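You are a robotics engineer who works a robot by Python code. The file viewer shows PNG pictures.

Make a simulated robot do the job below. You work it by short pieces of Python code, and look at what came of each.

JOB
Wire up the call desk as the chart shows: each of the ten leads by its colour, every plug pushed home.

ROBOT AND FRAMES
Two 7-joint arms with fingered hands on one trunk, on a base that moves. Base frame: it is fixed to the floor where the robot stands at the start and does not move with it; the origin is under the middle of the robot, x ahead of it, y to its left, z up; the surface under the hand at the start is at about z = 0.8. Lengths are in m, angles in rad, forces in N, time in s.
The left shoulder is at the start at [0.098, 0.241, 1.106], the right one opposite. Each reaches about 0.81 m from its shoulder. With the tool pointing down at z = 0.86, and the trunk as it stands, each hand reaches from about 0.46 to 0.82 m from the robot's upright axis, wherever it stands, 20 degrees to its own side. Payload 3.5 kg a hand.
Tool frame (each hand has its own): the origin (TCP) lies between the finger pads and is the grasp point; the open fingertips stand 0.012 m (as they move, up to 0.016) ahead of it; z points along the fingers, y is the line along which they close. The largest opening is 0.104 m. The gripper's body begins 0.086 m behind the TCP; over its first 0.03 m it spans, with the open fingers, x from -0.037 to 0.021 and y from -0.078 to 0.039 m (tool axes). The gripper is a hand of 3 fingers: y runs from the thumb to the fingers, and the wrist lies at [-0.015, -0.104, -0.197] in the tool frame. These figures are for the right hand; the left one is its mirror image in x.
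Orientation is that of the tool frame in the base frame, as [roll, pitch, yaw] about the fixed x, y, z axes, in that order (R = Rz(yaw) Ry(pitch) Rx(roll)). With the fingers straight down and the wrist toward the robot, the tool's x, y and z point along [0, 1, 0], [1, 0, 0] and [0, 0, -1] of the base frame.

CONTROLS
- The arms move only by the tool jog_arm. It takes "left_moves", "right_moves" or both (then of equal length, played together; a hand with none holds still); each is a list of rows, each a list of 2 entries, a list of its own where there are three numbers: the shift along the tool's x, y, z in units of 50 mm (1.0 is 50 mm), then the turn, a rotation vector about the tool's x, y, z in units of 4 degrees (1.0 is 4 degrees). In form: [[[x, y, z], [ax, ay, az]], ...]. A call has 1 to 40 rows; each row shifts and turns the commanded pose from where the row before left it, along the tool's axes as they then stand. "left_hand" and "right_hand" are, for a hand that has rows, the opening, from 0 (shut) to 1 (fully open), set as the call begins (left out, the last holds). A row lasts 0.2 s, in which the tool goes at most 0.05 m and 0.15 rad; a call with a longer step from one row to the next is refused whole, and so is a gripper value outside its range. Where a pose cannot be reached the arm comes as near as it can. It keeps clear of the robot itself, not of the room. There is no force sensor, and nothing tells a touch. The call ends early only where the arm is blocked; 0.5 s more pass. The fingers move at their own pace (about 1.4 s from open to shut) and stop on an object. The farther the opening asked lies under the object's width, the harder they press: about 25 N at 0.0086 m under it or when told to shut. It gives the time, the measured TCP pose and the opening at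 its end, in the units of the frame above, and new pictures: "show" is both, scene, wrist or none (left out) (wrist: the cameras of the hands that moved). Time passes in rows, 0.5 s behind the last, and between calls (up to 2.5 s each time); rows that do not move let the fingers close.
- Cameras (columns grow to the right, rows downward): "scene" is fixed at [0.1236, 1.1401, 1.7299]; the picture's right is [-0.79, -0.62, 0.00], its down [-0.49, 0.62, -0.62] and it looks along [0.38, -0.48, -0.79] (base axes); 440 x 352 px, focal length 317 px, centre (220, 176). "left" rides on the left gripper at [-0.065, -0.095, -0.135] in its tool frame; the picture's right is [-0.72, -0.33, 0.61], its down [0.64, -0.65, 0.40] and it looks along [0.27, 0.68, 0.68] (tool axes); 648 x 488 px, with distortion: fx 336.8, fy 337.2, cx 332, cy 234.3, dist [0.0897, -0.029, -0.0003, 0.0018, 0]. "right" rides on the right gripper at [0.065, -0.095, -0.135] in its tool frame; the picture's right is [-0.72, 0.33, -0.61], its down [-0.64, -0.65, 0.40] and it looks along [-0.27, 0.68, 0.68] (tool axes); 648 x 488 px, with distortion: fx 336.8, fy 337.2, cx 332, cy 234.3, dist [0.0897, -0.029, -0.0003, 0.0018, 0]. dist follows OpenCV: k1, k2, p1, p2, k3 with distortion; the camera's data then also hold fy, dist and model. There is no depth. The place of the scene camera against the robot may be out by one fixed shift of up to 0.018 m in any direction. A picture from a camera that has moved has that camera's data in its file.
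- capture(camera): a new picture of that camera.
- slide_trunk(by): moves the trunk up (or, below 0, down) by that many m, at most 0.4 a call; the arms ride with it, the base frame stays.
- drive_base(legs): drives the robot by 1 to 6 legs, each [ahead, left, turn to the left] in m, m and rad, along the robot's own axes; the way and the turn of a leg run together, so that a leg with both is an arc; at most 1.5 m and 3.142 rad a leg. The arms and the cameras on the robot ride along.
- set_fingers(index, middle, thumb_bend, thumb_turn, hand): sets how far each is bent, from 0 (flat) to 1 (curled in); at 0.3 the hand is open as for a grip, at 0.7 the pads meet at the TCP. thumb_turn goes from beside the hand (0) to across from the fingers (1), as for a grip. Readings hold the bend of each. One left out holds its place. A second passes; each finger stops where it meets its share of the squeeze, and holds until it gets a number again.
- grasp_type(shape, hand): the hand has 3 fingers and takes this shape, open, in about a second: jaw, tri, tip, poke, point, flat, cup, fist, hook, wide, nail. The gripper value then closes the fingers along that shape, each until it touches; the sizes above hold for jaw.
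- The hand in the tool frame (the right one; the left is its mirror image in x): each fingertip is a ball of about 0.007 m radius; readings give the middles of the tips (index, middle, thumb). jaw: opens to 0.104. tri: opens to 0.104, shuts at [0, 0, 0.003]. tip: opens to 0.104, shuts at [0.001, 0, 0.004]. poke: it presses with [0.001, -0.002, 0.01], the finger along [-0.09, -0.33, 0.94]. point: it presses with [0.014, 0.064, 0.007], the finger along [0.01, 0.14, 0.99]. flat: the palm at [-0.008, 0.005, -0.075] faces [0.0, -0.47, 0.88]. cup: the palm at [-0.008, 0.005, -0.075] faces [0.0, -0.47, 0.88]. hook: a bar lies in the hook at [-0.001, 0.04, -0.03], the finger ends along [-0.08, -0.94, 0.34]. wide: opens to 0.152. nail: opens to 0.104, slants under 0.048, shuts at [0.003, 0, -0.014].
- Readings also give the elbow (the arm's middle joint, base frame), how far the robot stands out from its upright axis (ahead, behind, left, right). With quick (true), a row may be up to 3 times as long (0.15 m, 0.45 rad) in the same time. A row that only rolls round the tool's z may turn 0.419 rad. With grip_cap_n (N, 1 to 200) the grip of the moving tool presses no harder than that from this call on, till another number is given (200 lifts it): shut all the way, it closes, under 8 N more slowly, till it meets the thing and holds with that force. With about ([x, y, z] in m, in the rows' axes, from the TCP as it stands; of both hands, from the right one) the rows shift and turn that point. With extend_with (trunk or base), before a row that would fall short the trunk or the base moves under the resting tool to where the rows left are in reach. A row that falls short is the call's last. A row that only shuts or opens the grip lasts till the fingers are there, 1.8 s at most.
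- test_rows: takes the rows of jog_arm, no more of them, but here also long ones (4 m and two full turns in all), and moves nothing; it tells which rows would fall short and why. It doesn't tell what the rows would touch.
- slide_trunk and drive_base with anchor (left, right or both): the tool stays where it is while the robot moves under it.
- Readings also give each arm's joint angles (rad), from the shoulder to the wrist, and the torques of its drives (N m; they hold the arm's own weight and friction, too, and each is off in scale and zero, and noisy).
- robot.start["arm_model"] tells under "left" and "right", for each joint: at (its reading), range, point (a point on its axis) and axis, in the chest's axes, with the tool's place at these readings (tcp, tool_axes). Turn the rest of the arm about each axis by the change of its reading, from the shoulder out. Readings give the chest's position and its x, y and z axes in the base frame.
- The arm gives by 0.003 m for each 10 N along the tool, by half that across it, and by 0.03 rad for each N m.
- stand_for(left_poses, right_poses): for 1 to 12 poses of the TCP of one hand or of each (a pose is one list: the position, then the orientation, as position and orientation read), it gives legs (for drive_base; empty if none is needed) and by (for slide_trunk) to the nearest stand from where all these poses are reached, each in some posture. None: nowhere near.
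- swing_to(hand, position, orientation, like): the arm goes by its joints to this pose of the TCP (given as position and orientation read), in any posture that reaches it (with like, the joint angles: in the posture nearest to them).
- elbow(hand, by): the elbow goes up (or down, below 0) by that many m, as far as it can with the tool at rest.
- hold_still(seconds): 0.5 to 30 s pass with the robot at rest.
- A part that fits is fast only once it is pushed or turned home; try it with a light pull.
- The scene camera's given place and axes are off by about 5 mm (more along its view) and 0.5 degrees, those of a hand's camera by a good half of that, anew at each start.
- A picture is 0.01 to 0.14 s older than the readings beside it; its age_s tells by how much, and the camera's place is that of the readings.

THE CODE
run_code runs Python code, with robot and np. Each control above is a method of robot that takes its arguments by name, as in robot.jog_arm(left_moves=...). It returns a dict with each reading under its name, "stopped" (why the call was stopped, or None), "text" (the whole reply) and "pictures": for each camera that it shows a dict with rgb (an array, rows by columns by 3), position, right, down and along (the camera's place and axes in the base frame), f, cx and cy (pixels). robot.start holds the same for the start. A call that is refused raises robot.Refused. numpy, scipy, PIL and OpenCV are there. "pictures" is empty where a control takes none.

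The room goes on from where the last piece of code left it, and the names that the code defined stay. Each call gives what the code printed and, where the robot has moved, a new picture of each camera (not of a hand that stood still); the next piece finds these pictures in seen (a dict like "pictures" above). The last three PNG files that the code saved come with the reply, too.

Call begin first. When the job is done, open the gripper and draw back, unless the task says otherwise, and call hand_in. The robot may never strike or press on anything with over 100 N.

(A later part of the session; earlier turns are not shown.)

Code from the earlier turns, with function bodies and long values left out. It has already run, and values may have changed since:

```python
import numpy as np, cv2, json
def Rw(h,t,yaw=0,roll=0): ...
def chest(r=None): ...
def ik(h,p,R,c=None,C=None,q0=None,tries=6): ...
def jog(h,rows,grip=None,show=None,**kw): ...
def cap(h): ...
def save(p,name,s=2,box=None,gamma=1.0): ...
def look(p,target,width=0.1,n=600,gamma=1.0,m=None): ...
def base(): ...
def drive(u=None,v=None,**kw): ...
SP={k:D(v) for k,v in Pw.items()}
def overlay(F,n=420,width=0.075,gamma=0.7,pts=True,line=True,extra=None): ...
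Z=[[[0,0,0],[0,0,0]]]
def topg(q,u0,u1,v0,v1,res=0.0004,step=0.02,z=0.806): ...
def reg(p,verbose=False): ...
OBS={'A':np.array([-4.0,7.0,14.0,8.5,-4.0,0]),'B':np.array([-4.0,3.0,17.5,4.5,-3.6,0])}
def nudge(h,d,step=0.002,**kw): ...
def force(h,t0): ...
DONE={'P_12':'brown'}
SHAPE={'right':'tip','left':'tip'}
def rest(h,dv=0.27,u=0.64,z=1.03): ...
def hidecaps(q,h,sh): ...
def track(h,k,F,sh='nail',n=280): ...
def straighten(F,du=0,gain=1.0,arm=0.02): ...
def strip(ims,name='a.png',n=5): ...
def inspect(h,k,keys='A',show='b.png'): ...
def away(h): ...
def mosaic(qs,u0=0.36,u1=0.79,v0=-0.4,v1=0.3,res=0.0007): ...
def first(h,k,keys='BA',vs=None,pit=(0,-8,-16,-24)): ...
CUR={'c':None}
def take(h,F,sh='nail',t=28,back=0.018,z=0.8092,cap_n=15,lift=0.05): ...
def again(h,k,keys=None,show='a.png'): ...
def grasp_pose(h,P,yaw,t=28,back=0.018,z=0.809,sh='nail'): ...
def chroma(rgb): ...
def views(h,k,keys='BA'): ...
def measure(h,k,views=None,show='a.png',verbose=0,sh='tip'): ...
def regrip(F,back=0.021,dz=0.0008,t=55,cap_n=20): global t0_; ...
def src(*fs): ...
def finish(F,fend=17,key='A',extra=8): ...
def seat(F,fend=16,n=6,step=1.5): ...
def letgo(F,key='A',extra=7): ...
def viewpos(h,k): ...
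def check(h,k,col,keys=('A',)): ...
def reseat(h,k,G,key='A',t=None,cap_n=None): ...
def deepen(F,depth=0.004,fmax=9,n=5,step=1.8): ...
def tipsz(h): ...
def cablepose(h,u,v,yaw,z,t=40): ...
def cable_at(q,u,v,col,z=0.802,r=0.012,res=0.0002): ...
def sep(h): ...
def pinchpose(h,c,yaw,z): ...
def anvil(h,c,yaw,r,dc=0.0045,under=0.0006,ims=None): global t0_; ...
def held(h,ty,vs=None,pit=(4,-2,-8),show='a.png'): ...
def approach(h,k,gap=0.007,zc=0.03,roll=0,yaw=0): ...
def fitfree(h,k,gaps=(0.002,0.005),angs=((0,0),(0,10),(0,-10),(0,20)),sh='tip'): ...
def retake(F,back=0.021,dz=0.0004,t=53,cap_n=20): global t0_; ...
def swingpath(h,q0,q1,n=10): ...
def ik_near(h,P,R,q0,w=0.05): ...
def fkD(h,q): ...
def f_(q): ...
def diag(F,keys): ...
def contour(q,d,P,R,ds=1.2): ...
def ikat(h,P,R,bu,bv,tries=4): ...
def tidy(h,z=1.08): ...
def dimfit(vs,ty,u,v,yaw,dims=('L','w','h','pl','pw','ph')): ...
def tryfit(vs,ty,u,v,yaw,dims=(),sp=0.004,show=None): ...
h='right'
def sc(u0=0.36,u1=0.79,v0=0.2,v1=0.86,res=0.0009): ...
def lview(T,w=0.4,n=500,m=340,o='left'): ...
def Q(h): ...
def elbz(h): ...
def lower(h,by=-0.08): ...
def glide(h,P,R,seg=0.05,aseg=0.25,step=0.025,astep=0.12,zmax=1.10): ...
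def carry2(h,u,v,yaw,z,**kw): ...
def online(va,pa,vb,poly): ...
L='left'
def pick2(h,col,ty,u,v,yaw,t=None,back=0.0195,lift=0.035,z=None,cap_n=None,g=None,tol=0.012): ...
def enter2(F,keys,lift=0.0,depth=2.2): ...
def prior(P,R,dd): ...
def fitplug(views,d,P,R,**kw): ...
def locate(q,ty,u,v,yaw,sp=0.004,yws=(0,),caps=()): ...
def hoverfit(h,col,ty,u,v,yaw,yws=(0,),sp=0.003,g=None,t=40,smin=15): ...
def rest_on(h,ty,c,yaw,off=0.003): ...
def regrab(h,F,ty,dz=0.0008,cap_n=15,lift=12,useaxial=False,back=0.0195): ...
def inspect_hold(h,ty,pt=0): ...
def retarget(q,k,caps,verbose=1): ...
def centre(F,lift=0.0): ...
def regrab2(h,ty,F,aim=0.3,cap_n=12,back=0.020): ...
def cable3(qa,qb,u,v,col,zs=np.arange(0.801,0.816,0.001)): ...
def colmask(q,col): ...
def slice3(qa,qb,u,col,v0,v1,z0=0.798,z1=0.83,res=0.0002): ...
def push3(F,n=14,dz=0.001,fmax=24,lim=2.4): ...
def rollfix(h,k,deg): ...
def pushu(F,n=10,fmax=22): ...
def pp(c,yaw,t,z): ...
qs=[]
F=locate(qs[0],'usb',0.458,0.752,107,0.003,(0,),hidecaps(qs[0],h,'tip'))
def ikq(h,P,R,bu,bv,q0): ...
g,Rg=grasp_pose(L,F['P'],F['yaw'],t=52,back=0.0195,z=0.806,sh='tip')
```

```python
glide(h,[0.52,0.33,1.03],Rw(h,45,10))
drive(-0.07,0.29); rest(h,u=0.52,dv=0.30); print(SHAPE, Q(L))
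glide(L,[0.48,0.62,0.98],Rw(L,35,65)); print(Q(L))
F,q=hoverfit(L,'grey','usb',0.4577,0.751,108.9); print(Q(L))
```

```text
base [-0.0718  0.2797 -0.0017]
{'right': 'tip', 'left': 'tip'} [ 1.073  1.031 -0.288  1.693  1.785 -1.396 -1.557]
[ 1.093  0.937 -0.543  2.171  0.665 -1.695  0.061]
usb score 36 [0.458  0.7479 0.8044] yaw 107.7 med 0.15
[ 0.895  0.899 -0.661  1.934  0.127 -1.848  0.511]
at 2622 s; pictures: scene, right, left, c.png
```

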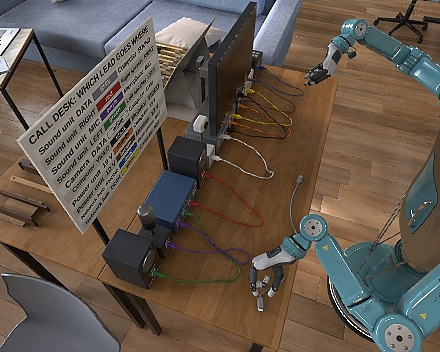

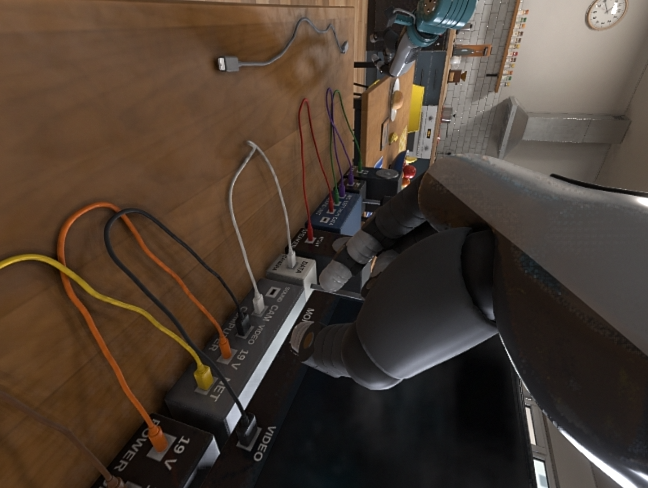

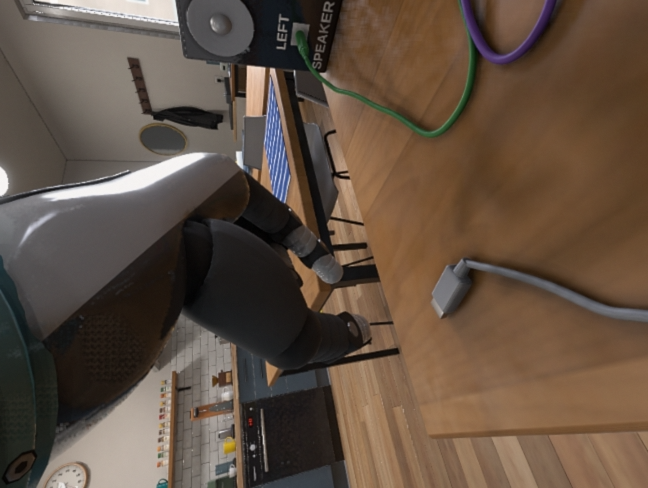

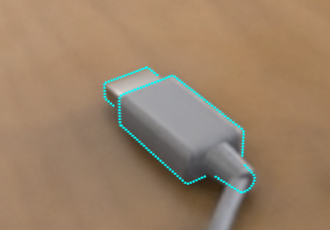

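```python
lower(L,-0.08); print(Q(L),elbz(L))
q=reg(cap(L)); F=locate(q,'usb',0.458,0.7479,107.7,0.002,(0,),hidecaps(q,L,'tip')); assert F['score']>15
take(L,F,sh='tip',t=52,back=0.0175,z=0.8057,cap_n=15,lift=0.03); print(Q(L))
```

```text
[ 0.686  0.576 -0.241  1.927 -0.218 -1.824  0.117] 0.8918
usb score 36 [0.4581 0.7469 0.8044] yaw 107.8 med 0.15
tips z [0.8062 0.8082]
sep closed 26.7 lifted 25.6 [ -0.8  11.2   4.8   0.2 -14.4   3.6]
[ 0.641  0.559 -0.412  1.829 -0.421 -1.761  0.145]
at 2628 s; pictures: scene, left
```

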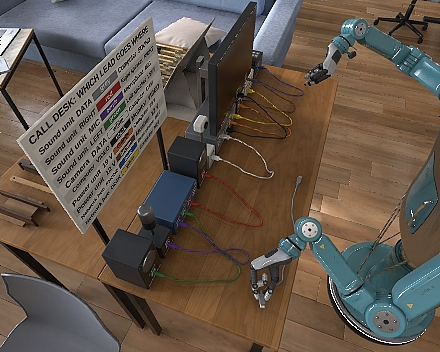

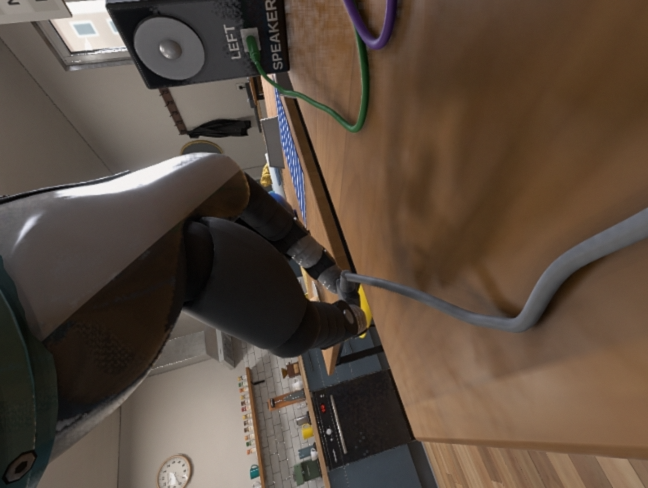

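```python
carry2(L,0.53,0.71,85,0.90); carry2(L,0.60,0.60,50,0.93); carry2(L,0.64,0.50,15,0.92)
drive(0.03,0.38,anchor='left'); rest(h,u=0.58,dv=0.25)
carry2(L,0.70,0.468,0,0.86)
save(lview([0.55,0.42,0.82],0.5,800,500,o='right'),'a.png',1)
```

```text
sep 26.4 [ 0.77   0.599 -0.408  1.901 -0.173 -1.576 -0.112] elbow z 0.9058
sep 26.4 [ 0.899  0.62  -0.476  1.897  0.267 -1.272 -0.431] elbow z 0.9274
sep 26.8 [ 1.021  0.653 -0.599  1.667  0.935 -0.895 -1.051] elbow z 0.9523
base [ 0.0295  0.3802 -0.0037]
sep 24.9 [ 0.974  0.532 -0.796  1.695  0.935 -0.768 -1.126] elbow z 0.9223
at 2643 s; pictures: scene, right, left, a.png
```

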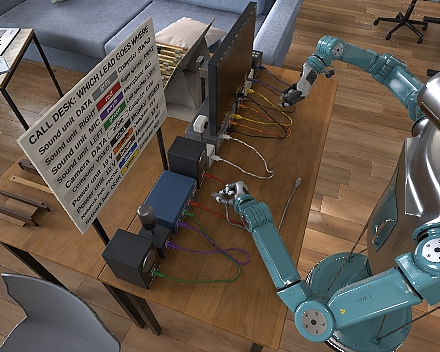

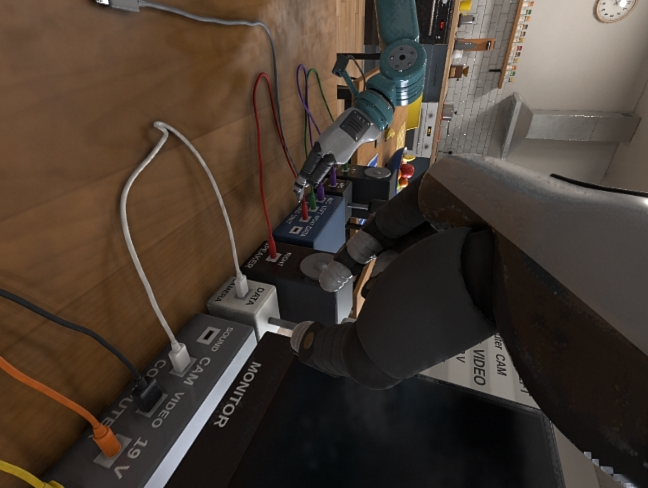

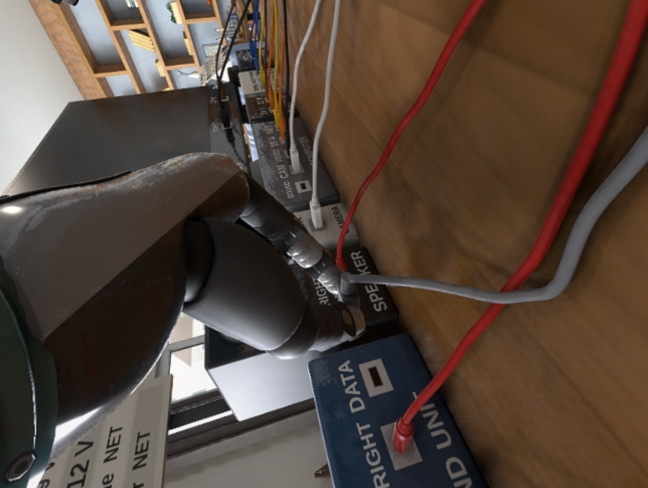

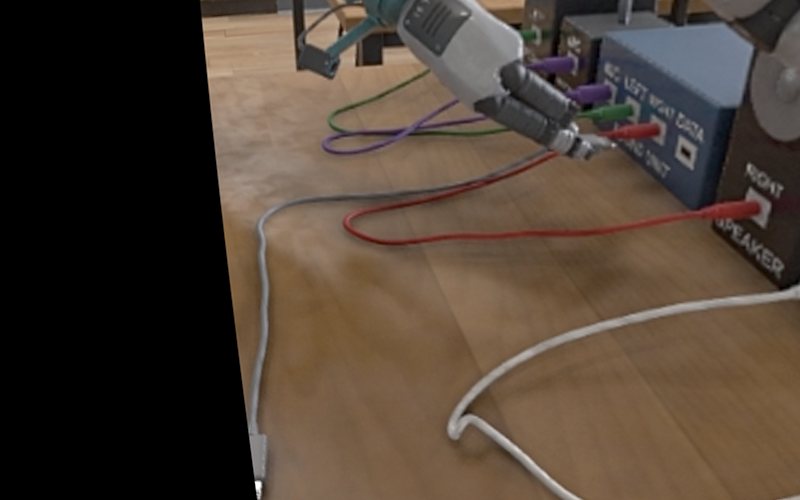

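```python
k='S_DATA'; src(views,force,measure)
drive(0.085,0.4446,anchor='left')
approach(L,k,zc=0.008,gap=0.010,yaw=0); F=first(L,k,['B','A'],pit=(6,0,-6,-12))
```

```text
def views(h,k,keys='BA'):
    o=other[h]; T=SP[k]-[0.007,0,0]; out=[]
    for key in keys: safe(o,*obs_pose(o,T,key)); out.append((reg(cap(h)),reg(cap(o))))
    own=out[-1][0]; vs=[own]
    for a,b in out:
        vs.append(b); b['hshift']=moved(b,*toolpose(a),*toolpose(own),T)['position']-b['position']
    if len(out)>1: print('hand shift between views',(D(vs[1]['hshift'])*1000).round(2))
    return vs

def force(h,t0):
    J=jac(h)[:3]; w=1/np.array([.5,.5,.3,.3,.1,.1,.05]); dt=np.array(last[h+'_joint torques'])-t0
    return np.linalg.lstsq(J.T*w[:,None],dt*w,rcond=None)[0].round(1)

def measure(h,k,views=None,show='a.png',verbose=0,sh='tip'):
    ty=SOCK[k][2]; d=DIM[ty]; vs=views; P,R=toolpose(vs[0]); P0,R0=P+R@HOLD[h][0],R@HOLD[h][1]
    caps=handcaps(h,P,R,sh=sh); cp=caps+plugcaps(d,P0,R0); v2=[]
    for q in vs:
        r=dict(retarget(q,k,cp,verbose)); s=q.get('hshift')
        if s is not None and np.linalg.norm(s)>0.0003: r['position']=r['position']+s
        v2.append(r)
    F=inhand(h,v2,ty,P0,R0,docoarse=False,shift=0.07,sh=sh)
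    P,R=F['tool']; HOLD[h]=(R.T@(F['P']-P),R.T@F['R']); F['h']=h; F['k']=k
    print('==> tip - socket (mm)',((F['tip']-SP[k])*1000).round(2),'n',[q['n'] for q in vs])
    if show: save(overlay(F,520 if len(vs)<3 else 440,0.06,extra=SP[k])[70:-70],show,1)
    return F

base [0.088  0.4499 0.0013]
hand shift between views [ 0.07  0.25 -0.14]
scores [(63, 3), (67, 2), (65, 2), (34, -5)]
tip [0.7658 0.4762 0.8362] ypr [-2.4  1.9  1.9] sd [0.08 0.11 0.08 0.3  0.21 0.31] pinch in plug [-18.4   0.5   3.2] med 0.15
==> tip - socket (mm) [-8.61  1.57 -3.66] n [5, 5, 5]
at 2651 s; pictures: scene, right, left, a.png
```

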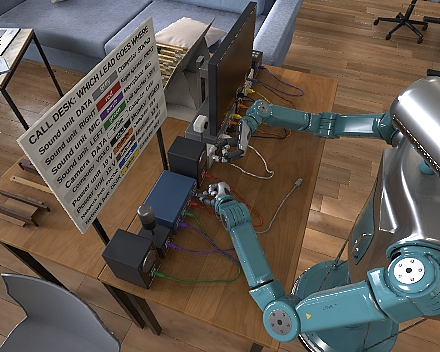

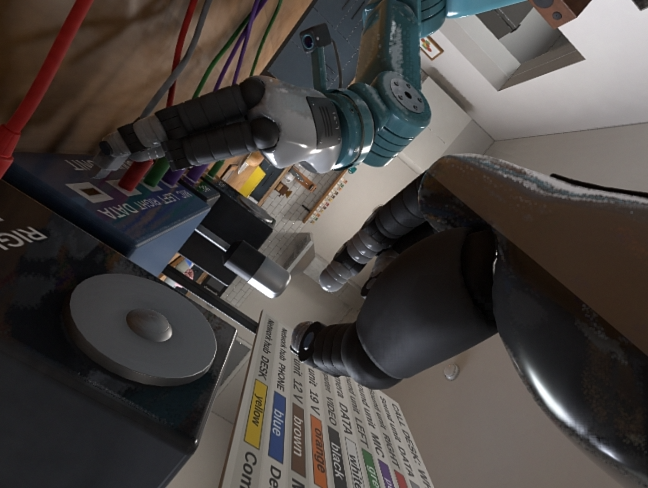

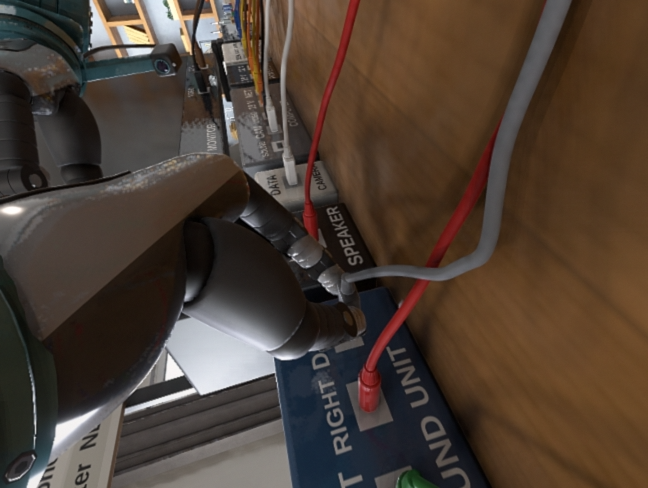

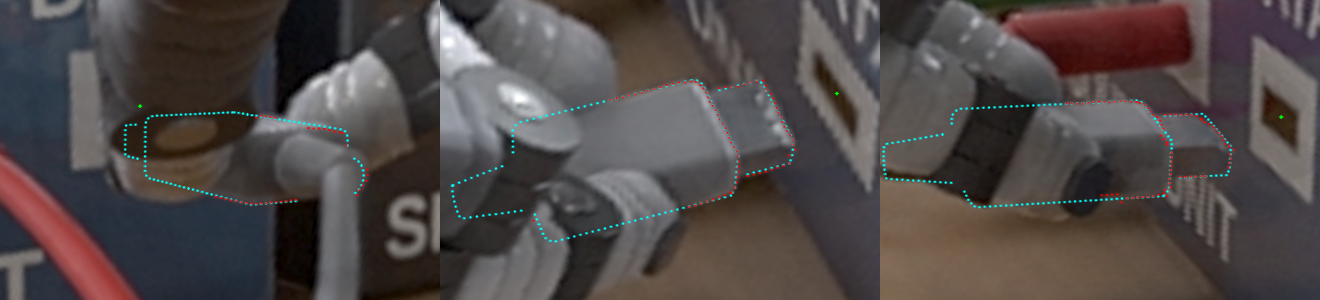

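```python
jog(L,Z,0.0,grip_cap_n=20); F=again(L,k,['B','A'])
F=enter2(F,['B','A'],depth=3.0); print(F['gap'],F['f'],F['pinch']); save(F['im'],'a.png',2)
```

```text
hand shift between views [0.07 0.29 0.19]
tip [0.7656 0.4763 0.8367] ypr [-2.5  2.5  2.6] sd [0.06 0.1  0.08 0.32 0.21 0.26] pinch in plug [-17.9   0.3   2.7] med 0.15
==> tip - socket (mm) [-8.78  1.72 -3.23] n [5, 4, 5]
hand shift between views [0.12 0.15 0.52]
tip [0.7699 0.4748 0.84  ] ypr [ 0.7  0.3 -1.9] sd [0.07 0.11 0.1  0.25 0.24 0.34] pinch in plug [-18.6  -0.1   2.8] med 0.16
==> tip - socket (mm) [-4.5   0.2   0.13] n [5, 3, 4]
  bias spread [-0.2  0.3  0.3  0.1 -0.1 -0.2  0.  -0.3] plate shift [ 0.07  0.2  -0.38] [5, 5, 5, 5]
 gap 7.4 ang [ 1.4 -0.3] F [2.7 0.8 0.1] give 1.4 pinch [-17.9  -0.5   4.4] sep 25.8 x [-0.1  1.3] med 0.22
in
0.007413371671190605 [2.7 0.8 0.1] [-17.9446  -0.4566   4.3914]
at 2662 s; pictures: scene, left, b.png, a.png
```

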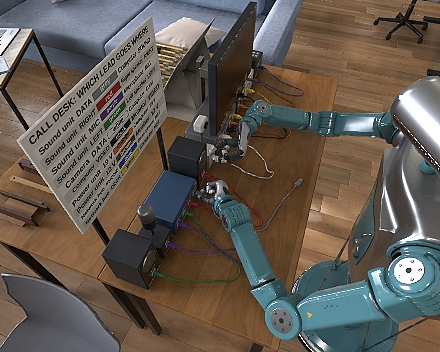

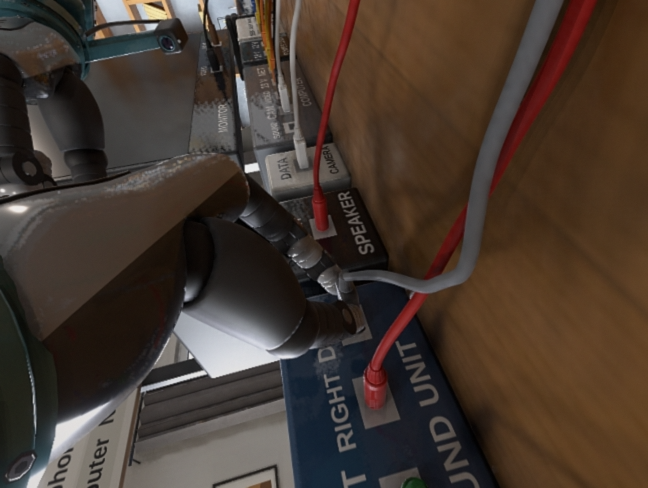

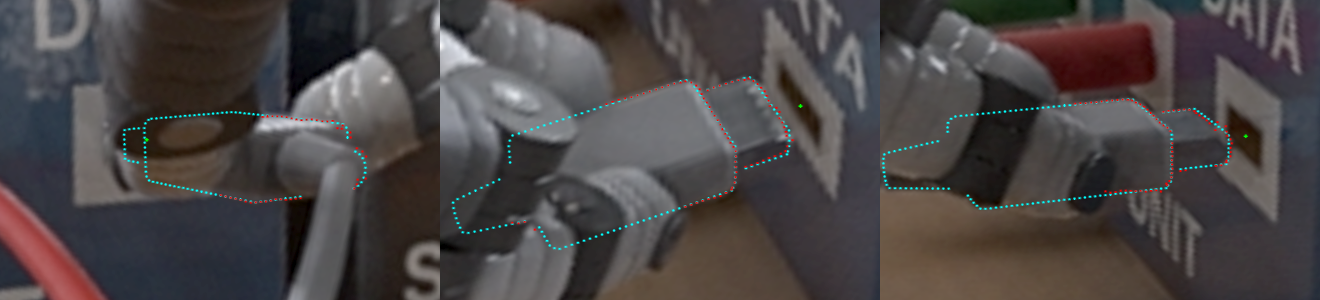

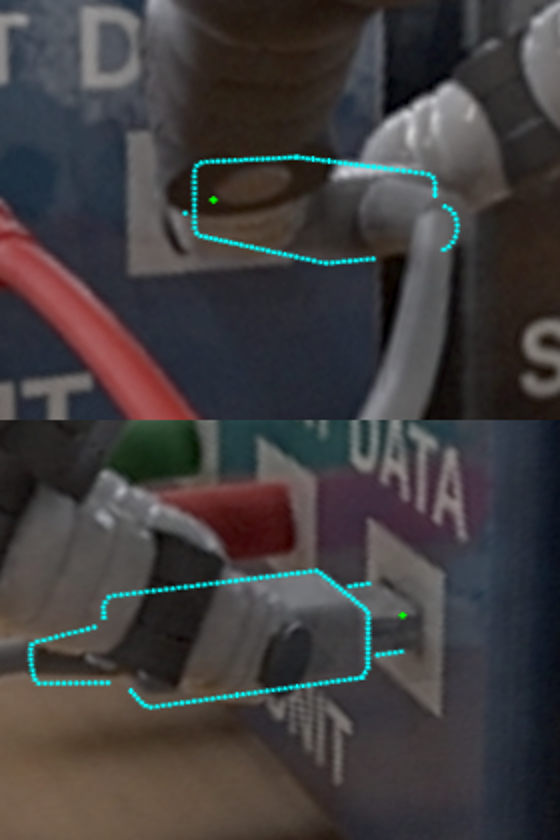

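```python
G=diag(F,['B','A'])
```

```text
hand shift between views [ 0.29 -0.04  0.19]
tip [0.7758 0.4741 0.8402] ypr [ 0.4 -0.2  1. ] sd [0.07 0.12 0.08 0.32 0.22 0.36] pinch in plug [-18.7   0.4   3. ] med 0.12
==> tip - socket (mm) [ 1.45 -0.51  0.24] n [5, 3, 4]
at 2665 s; pictures: scene, b.png, a.png
```

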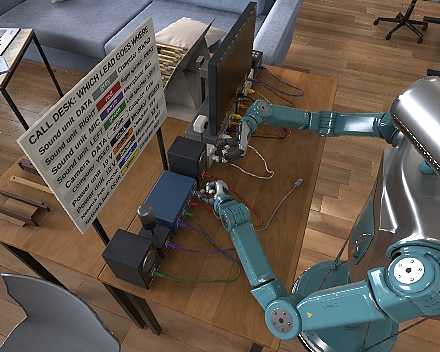

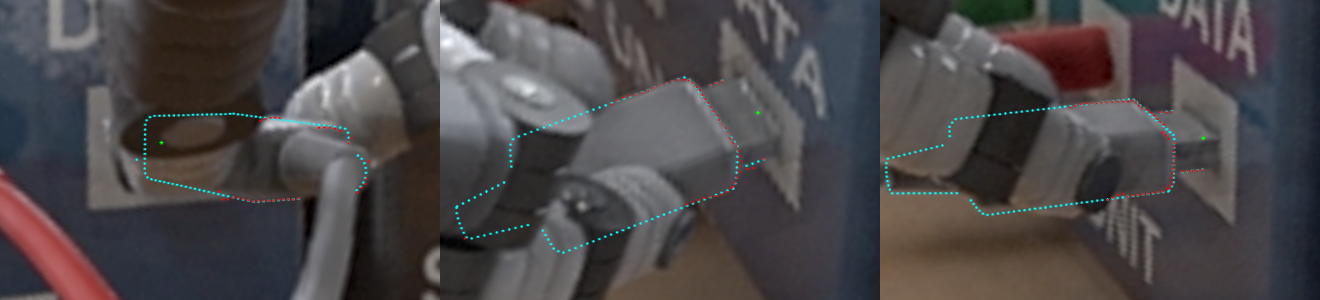

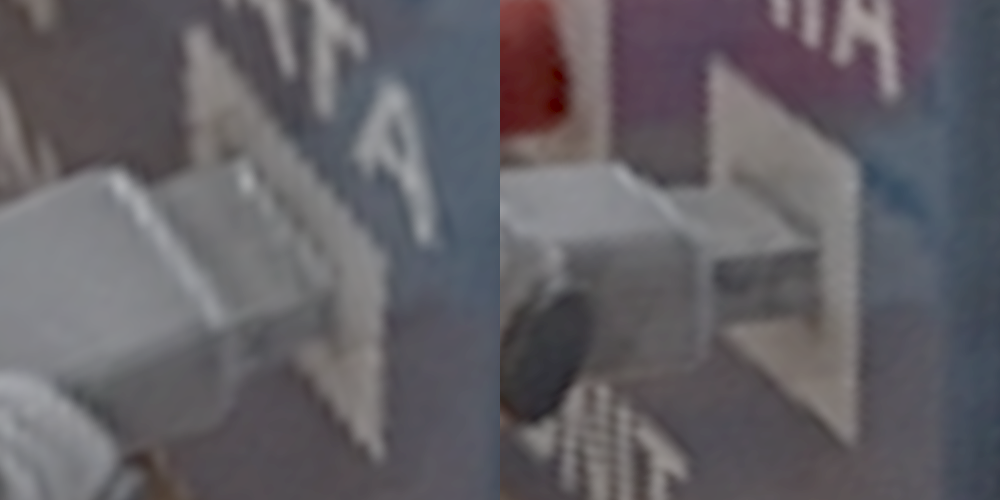

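```python
ims=[]
for i in range(4):
    straighten(F,1.5,0.3); F=track(L,k,F,'tip'); ims.append(F['im'])
    if F['pinch'][2]>5.3 or F['f'][0]>12 or abs(F['ang']).max()>6: break
save(np.hstack(ims),'a.png',1)
```

```text
gap 6.6 ang [0.9 0.4] F [ 3.6  0.2 -0.3] give 1.6 pinch [-18.9   0.1   2.8] sep 24.4 x [-2.7  0. ] med 0.13
 gap 6.3 ang [1.  0.6] F [ 7.5 -1.1 -1.3] give 2.4 pinch [-18.6   0.2   3. ] sep 24.4 x [-2.7  0. ] med 0.15
 gap 5.5 ang [ 2.8 -0.3] F [ 9.2 -1.1 -1.3] give 2.7 pinch [-18.1   1.1   2.6] sep 24.4 x [-2.7  0. ] med 0.11
 gap 4.7 ang [0.6 1.3] F [ 8.8  0.1 -1. ] give 3.7 pinch [-18.5   0.1   2.8] sep 24.4 x [-2.7  0. ] med 0.12
at 2668 s; pictures: scene, a.png
```

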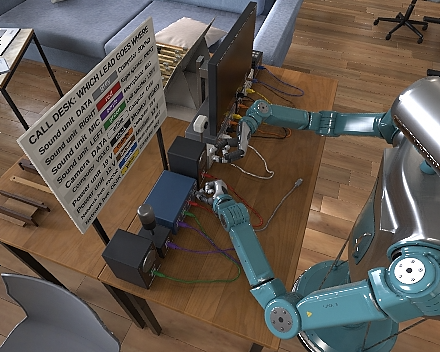

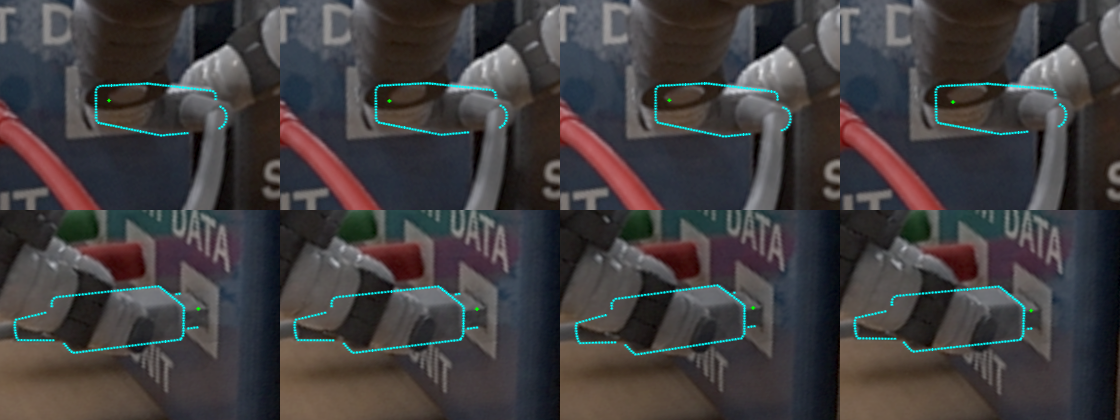

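```python
F=pushu(F)
if F['home']: F=seat(F,15,n=3)
print(F['gap'],F['f'],F['pinch'],F['ang'])
```

```text
gap 4.7 ang [-3.2  0.7] F [12.5 -1.  -2. ] give 4.6 pinch [-17.8  -1.3   2.7] sep 24.4 x [-2.7  0. ] med 0.18
 gap 4.2 ang [-2.9 -0.9] F [13.1 -1.1 -1.8] give 5.7 pinch [-17.5  -1.5   3.2] sep 24.4 x [-2.7  0. ] med 0.17
 gap 1.1 ang [-2.9 -1.7] F [11.7 -2.7 -2.2] give 4.2 pinch [-17.6  -1.3   3.1] sep 24.4 x [-2.7  0. ] med 0.17
 gap 0.1 ang [-5.3  0.5] F [12.  -2.9 -1.4] give 5.0 pinch [-17.8  -2.4   2.9] sep 24.4 x [-2.7  0. ] med 0.22
 gap 0.1 ang [-5.3  0.3] F [15.7 -4.4 -1.7] give 5.4 pinch [-17.1  -2.5   3.5] sep 24.7 x [-2.3  0.6] med 0.22
5.599637029940485e-05 [15.7 -4.4 -1.7] [-17.0833  -2.545    3.476 ] [-5.3  0.3]
at 2670 s; pictures: scene, left, a.png
```

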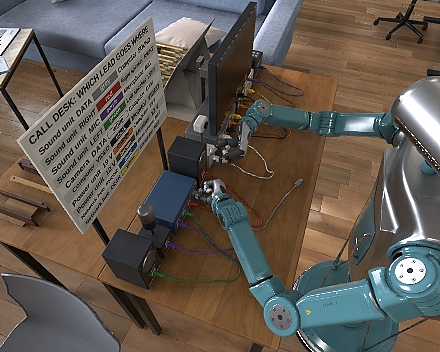

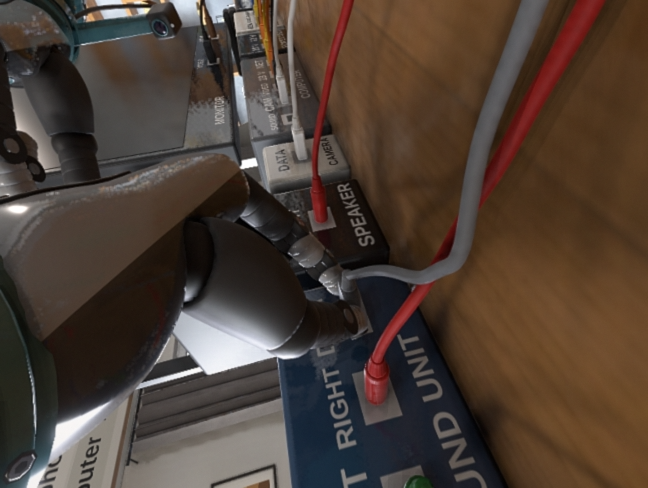

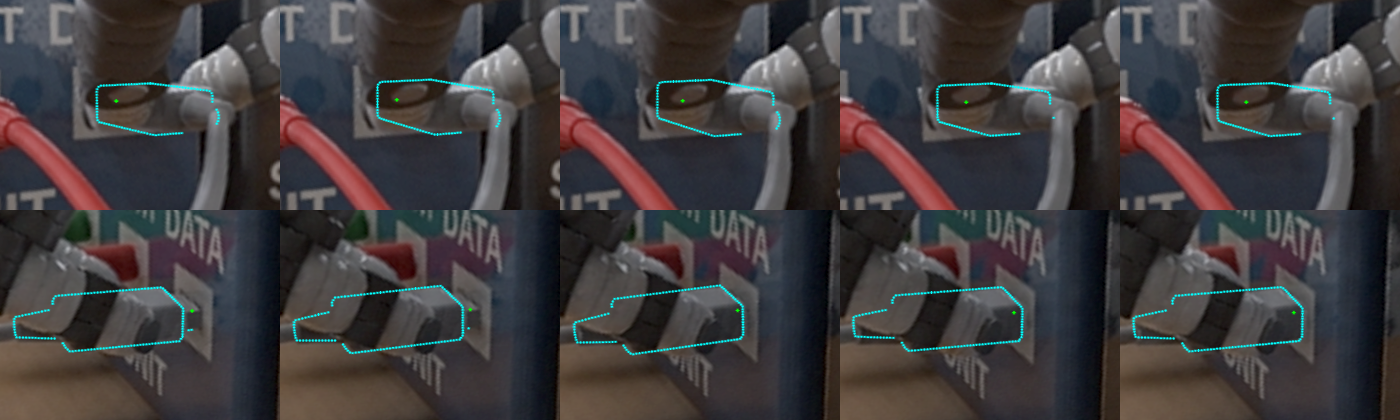

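```python
nudge(L,[0,1.8,0.3]); F['ang']=np.zeros(2); F=track(L,k,F,'tip')
G=letgo(F,'A'); DONE['S_DATA']='grey'
```

```text
gap 1.0 ang [2.  1.4] F [11.7 -0.6  0.8] give 5.2 pinch [-15.7  -0.3   2.4] sep 24.3 x [-2.3  0. ] med 0.16
 gap 1.0 ang [1.2 1.9] F [6.7 1.  1.2] give 3.6 pinch [-16.2  -0.3   3.1] sep 24.5 x [-2.3  1.2] med 0.16
    S_DATA gap 0.9 yaw,pitch [0.5 2.1] med 0.20
at 2675 s; pictures: scene, right, left, b.png
```

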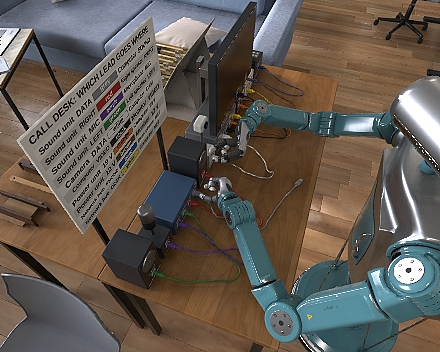

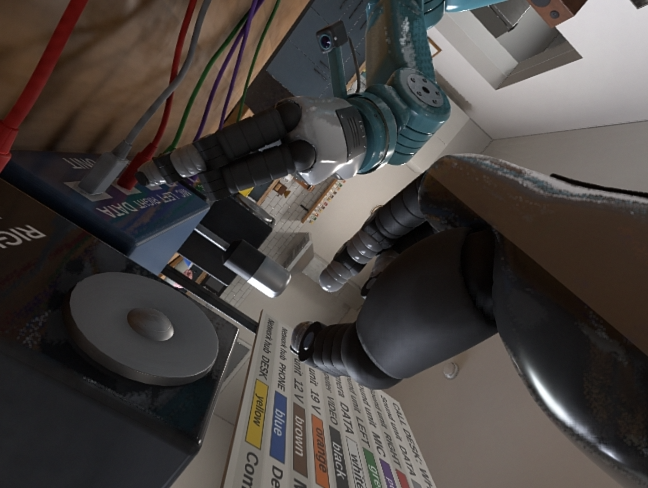

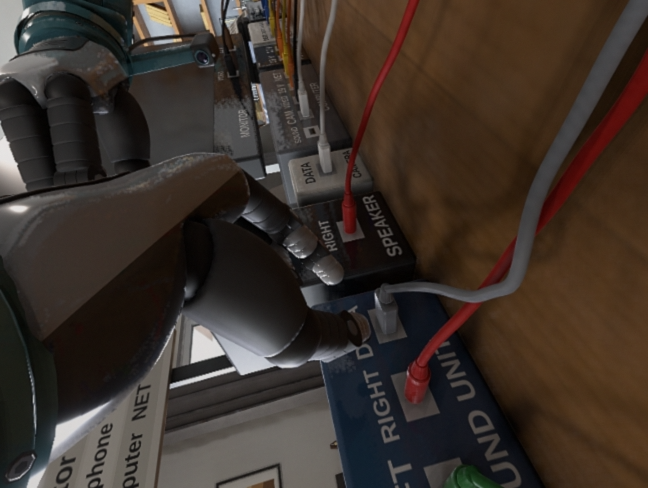

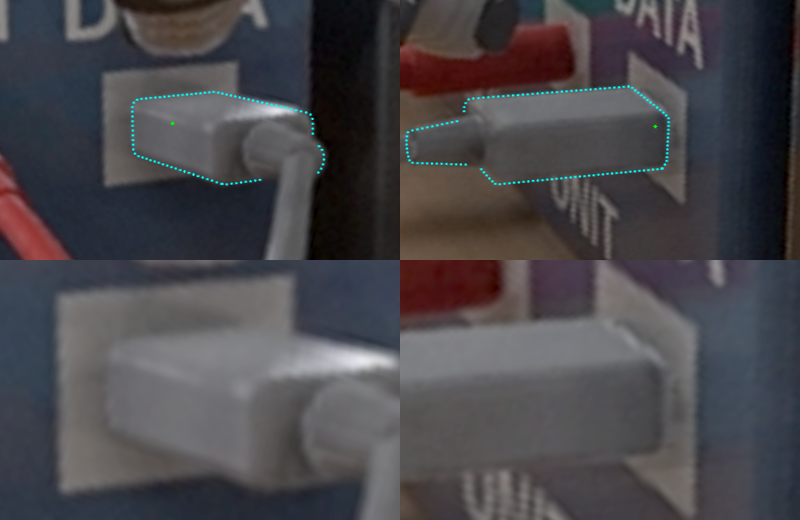

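```python
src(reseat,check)
F=reseat(L,k,'grey') if False else None
```

```text
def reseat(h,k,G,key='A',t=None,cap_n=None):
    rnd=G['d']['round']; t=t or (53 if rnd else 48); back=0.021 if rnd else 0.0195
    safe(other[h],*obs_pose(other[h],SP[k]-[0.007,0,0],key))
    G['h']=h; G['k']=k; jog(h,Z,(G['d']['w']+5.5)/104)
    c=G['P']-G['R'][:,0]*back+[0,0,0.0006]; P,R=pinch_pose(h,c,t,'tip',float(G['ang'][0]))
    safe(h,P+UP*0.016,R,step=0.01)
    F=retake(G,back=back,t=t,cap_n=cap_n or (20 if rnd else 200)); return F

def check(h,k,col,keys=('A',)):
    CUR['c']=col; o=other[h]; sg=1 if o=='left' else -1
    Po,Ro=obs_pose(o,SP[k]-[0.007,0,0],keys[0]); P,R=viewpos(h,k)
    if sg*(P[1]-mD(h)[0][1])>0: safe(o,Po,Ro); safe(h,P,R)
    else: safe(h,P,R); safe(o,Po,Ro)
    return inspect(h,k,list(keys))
at 2675 s; pictures: none, as the robot has not moved
```

```python
F=reseat(L,k,G,'A',t=50); jog(L,Z,0.0); F=track(L,k,F,'tip'); ims=[F['im']]
for i in range(7):
    if F['f'][0]>19 or F['pinch'][0]>-12: break
    straighten(F,1.5,0.3); F=track(L,k,F,'tip'); ims.append(F['im'])
strip(ims)
```

```text
gap 1.0 ang [-0.1  1.6] F [0. 0. 0.] give 0.5 pinch [-19.3  -0.1  -0.6] sep 36.2 x [-1.2 -0.5] med 0.17
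 gap 0.9 ang [-0.1  1.8] F [0. 0. 0.] give 0.7 pinch [-20.2   0.2  -0.1] sep 36.2 x [-1.2 -0.5] med 0.21
 gap 1.0 ang [0.3 1.4] F [-2.3  0.8  1.3] give 0.3 pinch [-20.3  -0.6  -0. ] sep 24.4 x [-1.7  0. ] med 0.21
 gap 1.1 ang [0.4 1.6] F [-2.2  0.6  1.3] give 0.4 pinch [-20.3  -0.5  -0. ] sep 24.4 x [-1.7  0. ] med 0.23
 gap 1.0 ang [0.4 1.4] F [-1.5  0.6  1. ] give 1.7 pinch [-20.2  -0.5  -0.1] sep 24.4 x [-1.7  0. ] med 0.19
 gap 0.7 ang [-1.5  0.5] F [3.5 0.3 0.6] give 2.8 pinch [-20.   -1.4   0.3] sep 24.4 x [-1.7  0. ] med 0.19
 gap 0.9 ang [ 1.7 -0.3] F [ 7.2 -1.4 -0.2] give 3.8 pinch [-19.5  -0.3   0.5] sep 24.7 x [-1.7 -0.1] med 0.17
 gap 0.9 ang [ 1.6 -0.1] F [ 9.8 -1.6 -0. ] give 5.1 pinch [-19.4  -0.4   0.4] sep 24.7 x [-1.7 -0.1] med 0.19
 gap 0.9 ang [ 1.5 -0.1] F [11.7 -1.   0.5] give 6.3 pinch [-19.1  -0.4   0.4] sep 24.7 x [-1.7 -0.1] med 0.20
 gap 0.8 ang [ 1.1 -1.2] F [13.7 -1.6  0.8] give 7.4 pinch [-18.8  -0.8   0.9] sep 24.7 x [-1.7 -0.1] med 0.16
 gap 0.8 ang [ 0.9 -1.4] F [15.9 -1.9  0.5] give 8.2 pinch [-18.8  -0.5   0.4] sep 25.4 x [-1.7 -2.3] med 0.21
at 2687 s; pictures: scene, left, a.png
```

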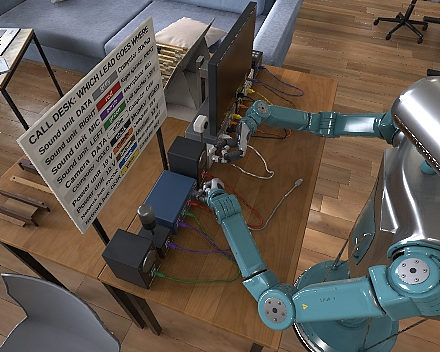

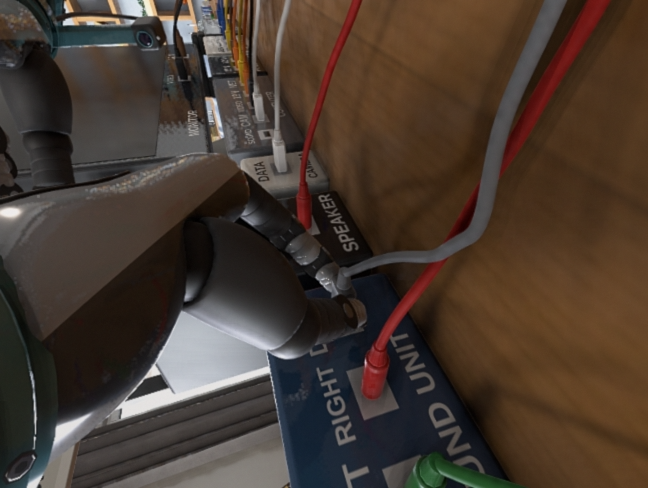

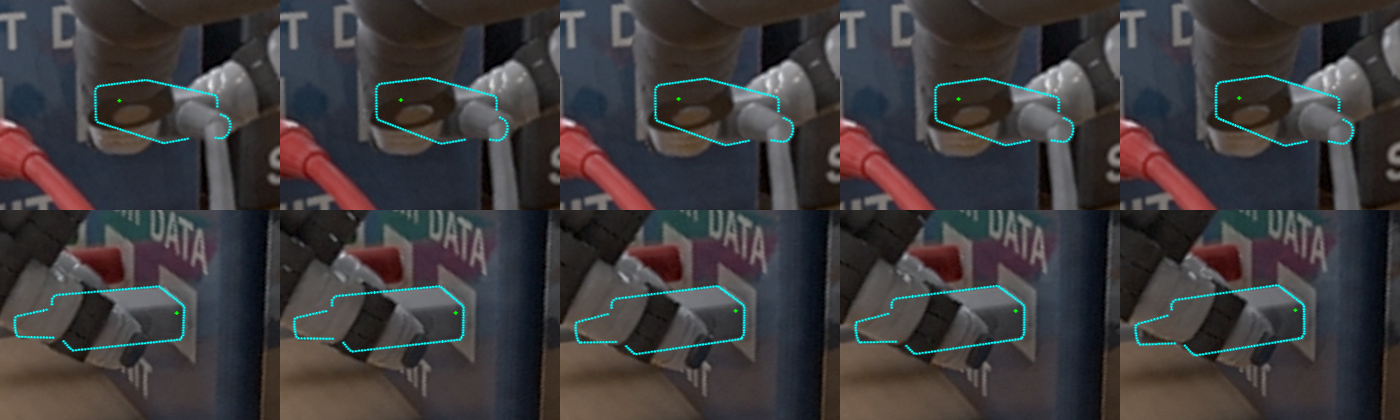

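```python
for i in range(4):
    if F['f'][0]>21.5 or F['pinch'][0]>-12: break
    straighten(F,1.3,0.3); F=track(L,k,F,'tip')
nudge(L,[-3,0,0]); F=track(L,k,F,'tip')
G=letgo(F,'A')
a=look(G['views'][1],SP[k]-[0.004,0,0],0.035,500,0.6,330)['rgb']
G2=inspect(L,k,['A2']); b=look(G2['views'][1],SP[k]-[0.004,0,0],0.035,500,0.6,330)['rgb']
save(np.hstack([a,b]),'a.png',1); print(OBS)
```

```text
gap 0.9 ang [ 1.3 -0.6] F [16.6 -1.6  0.8] give 8.2 pinch [-17.5  -0.4   0. ] sep 25.4 x [-1.7 -2.3] med 0.21
 gap 0.9 ang [ 0.7 -0.7] F [16.8 -1.4  0.5] give 8.3 pinch [-15.8   0.4   0.4] sep 23.8 x [-0.8 -1.8] med 0.24
 gap 0.8 ang [ 0.1 -0.5] F [17.   0.8  0.9] give 8.5 pinch [-14.9  -0.1   0.9] sep 23.9 x [-0.8 -1. ] med 0.18
 gap 0.7 ang [ 0.1 -0.3] F [17.   1.4  1. ] give 8.2 pinch [-13.6   0.2   0.1] sep 23.6 x [-2.4 -1. ] med 0.21
 gap 0.8 ang [0.  0.4] F [9.1 2.9 3.9] give 5.4 pinch [-13.9   0.2  -0. ] sep 23.6 x [-2.4 -1. ] med 0.16
 gap 0.8 ang [-0.1  0.5] F [7.2 2.8 2.9] give 4.5 pinch [-13.6   0.2  -0.3] sep 23.4 x [-2.4 -0.4] med 0.18
    S_DATA gap 0.6 yaw,pitch [0.7 0.1] med 0.24
    S_DATA gap 0.3 yaw,pitch [ 1.  -0.1] med 0.18
{'A': array([-4. ,  7. , 14. ,  8.5, -4. ,  0. ]), 'B': array([-4. ,  3. , 17.5,  4.5, -3.6,  0. ]), 'A2': array([-4.2,  6. , 14.5,  7.3, -4.5,  0. ])}
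at 2695 s; pictures: scene, right, left, b.png, a.png
```

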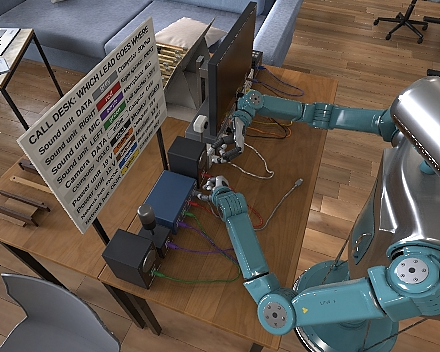

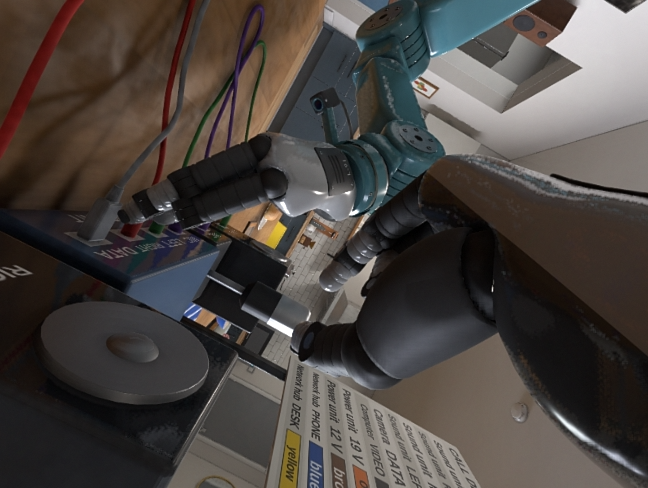

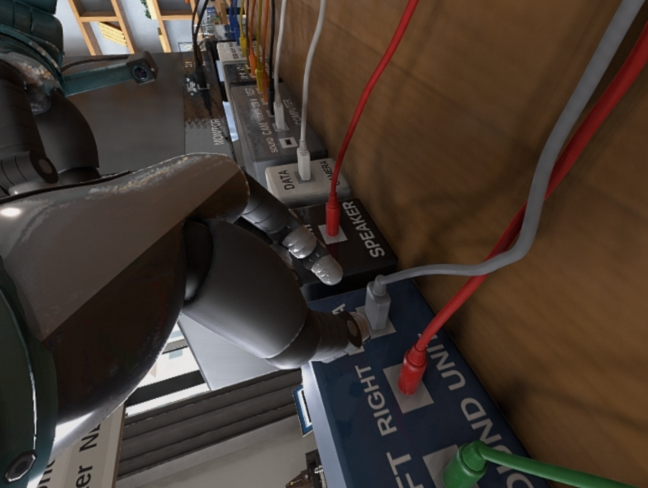

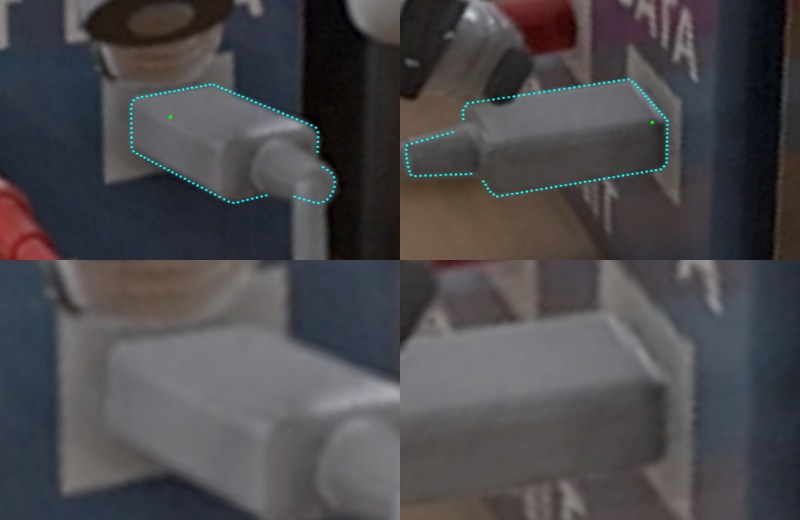

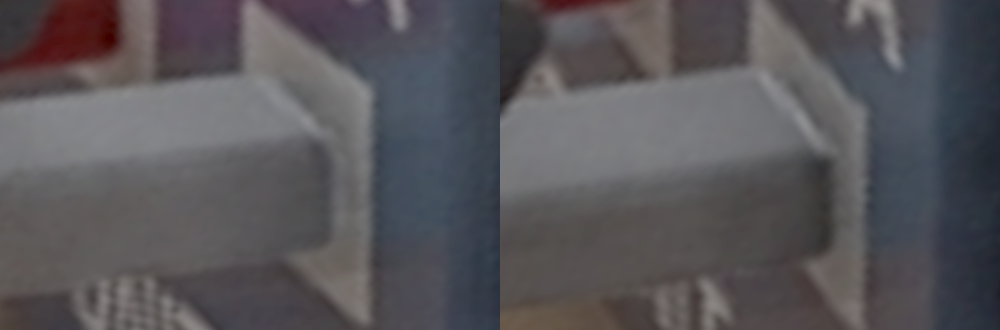

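```python
away(L); rest(h,u=0.62,dv=0.2); rest(L,u=0.62,dv=0.2)
drive(-0.06,0.66); rest(L,u=0.52); tidy(h,1.0)
glide(h,[0.48,0.39,0.97],Rw(h,35,-65)); print(Q(h))
q=reg(cap(h)); save(topg(q,0.38,0.62,0.15,0.55,0.0005,0.02),'a.png',1)
F,q=hoverfit(h,'grey','usb',0.444,0.27,-93,sp=0.006); print(Q(h))
```

```text
base [-0.0622  0.6549 -0.0037]
right q [1.082, 0.871, -0.365, 2.065, 1.527, -1.344, -1.124] elbow [0.2051 0.1933 0.9971]
[ 1.131  0.705 -0.653  2.21   0.496 -1.88   0.134]
usb score 64 [0.4435 0.2637 0.8044] yaw -111.2 med 0.18
[ 0.826  0.869 -0.712  2.215  0.101 -1.887  0.454]
at 2714 s; pictures: scene, right, left, a.png, c.png
```

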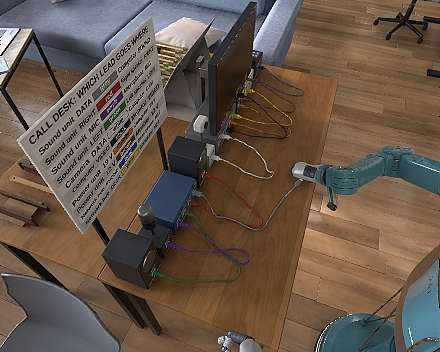

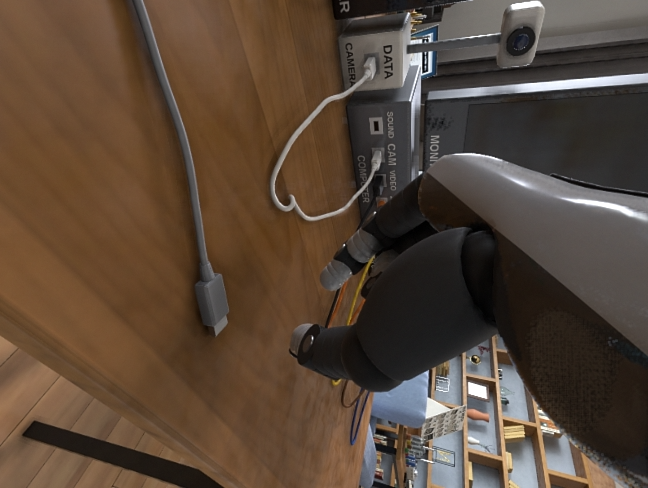

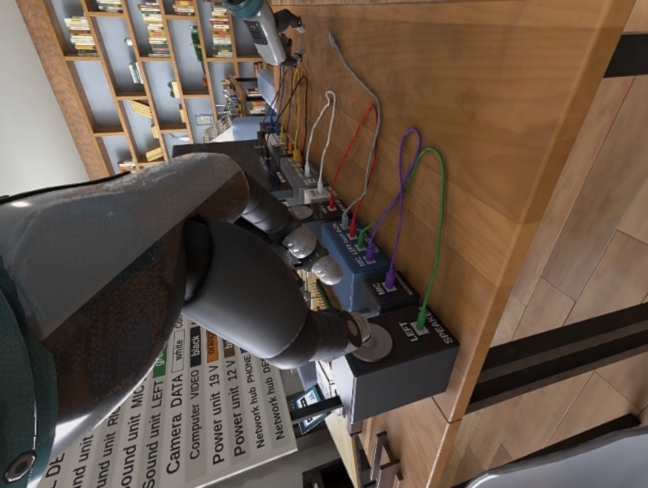

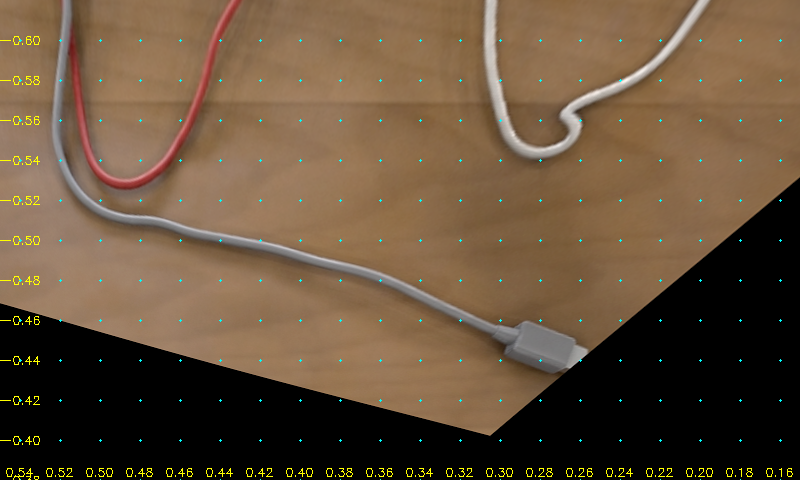

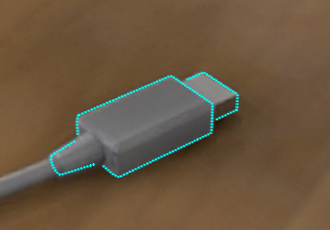

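```python
nudge(h,[0,0,30],step=0.015)
g,Rg=grasp_pose(h,F['P'],F['yaw'],t=52,back=0.0185,z=0.806,sh='tip'); print(ikat(h,g,Rg,-0.09,0.76))
drive(-0.09,0.76,anchor='right'); lower(h,-0.05); print(Q(h))
F,q=hoverfit(h,'grey','usb',0.4435,0.2637,-111.2,t=44); print(Q(h))
take(h,F,sh='tip',t=52,back=0.0195,z=0.8056,cap_n=15,lift=0.03); print(Q(h))
```

```text
(np.float64(0.0009), array([ 0.56,  0.16,  0.05,  1.68, -0.79, -1.41, -0.15]), np.float64(0.0))
base [-0.094   0.7573  0.0043]
[ 0.642  0.916 -0.253  2.051  0.201 -1.644  0.14 ]
usb score 55 [0.4423 0.2667 0.8044] yaw -110.4 med 0.22
[ 0.766  0.756 -0.426  1.848 -0.105 -1.812  0.276]
tips z [0.808  0.8075]
sep closed 25.1 lifted 27.5 [ -0.2  14.    3.5  -2.  -13.4   2.6]
[ 0.737  0.703 -0.543  1.756 -0.26  -1.772  0.297]
at 2727 s; pictures: scene, right, left, c.png
```

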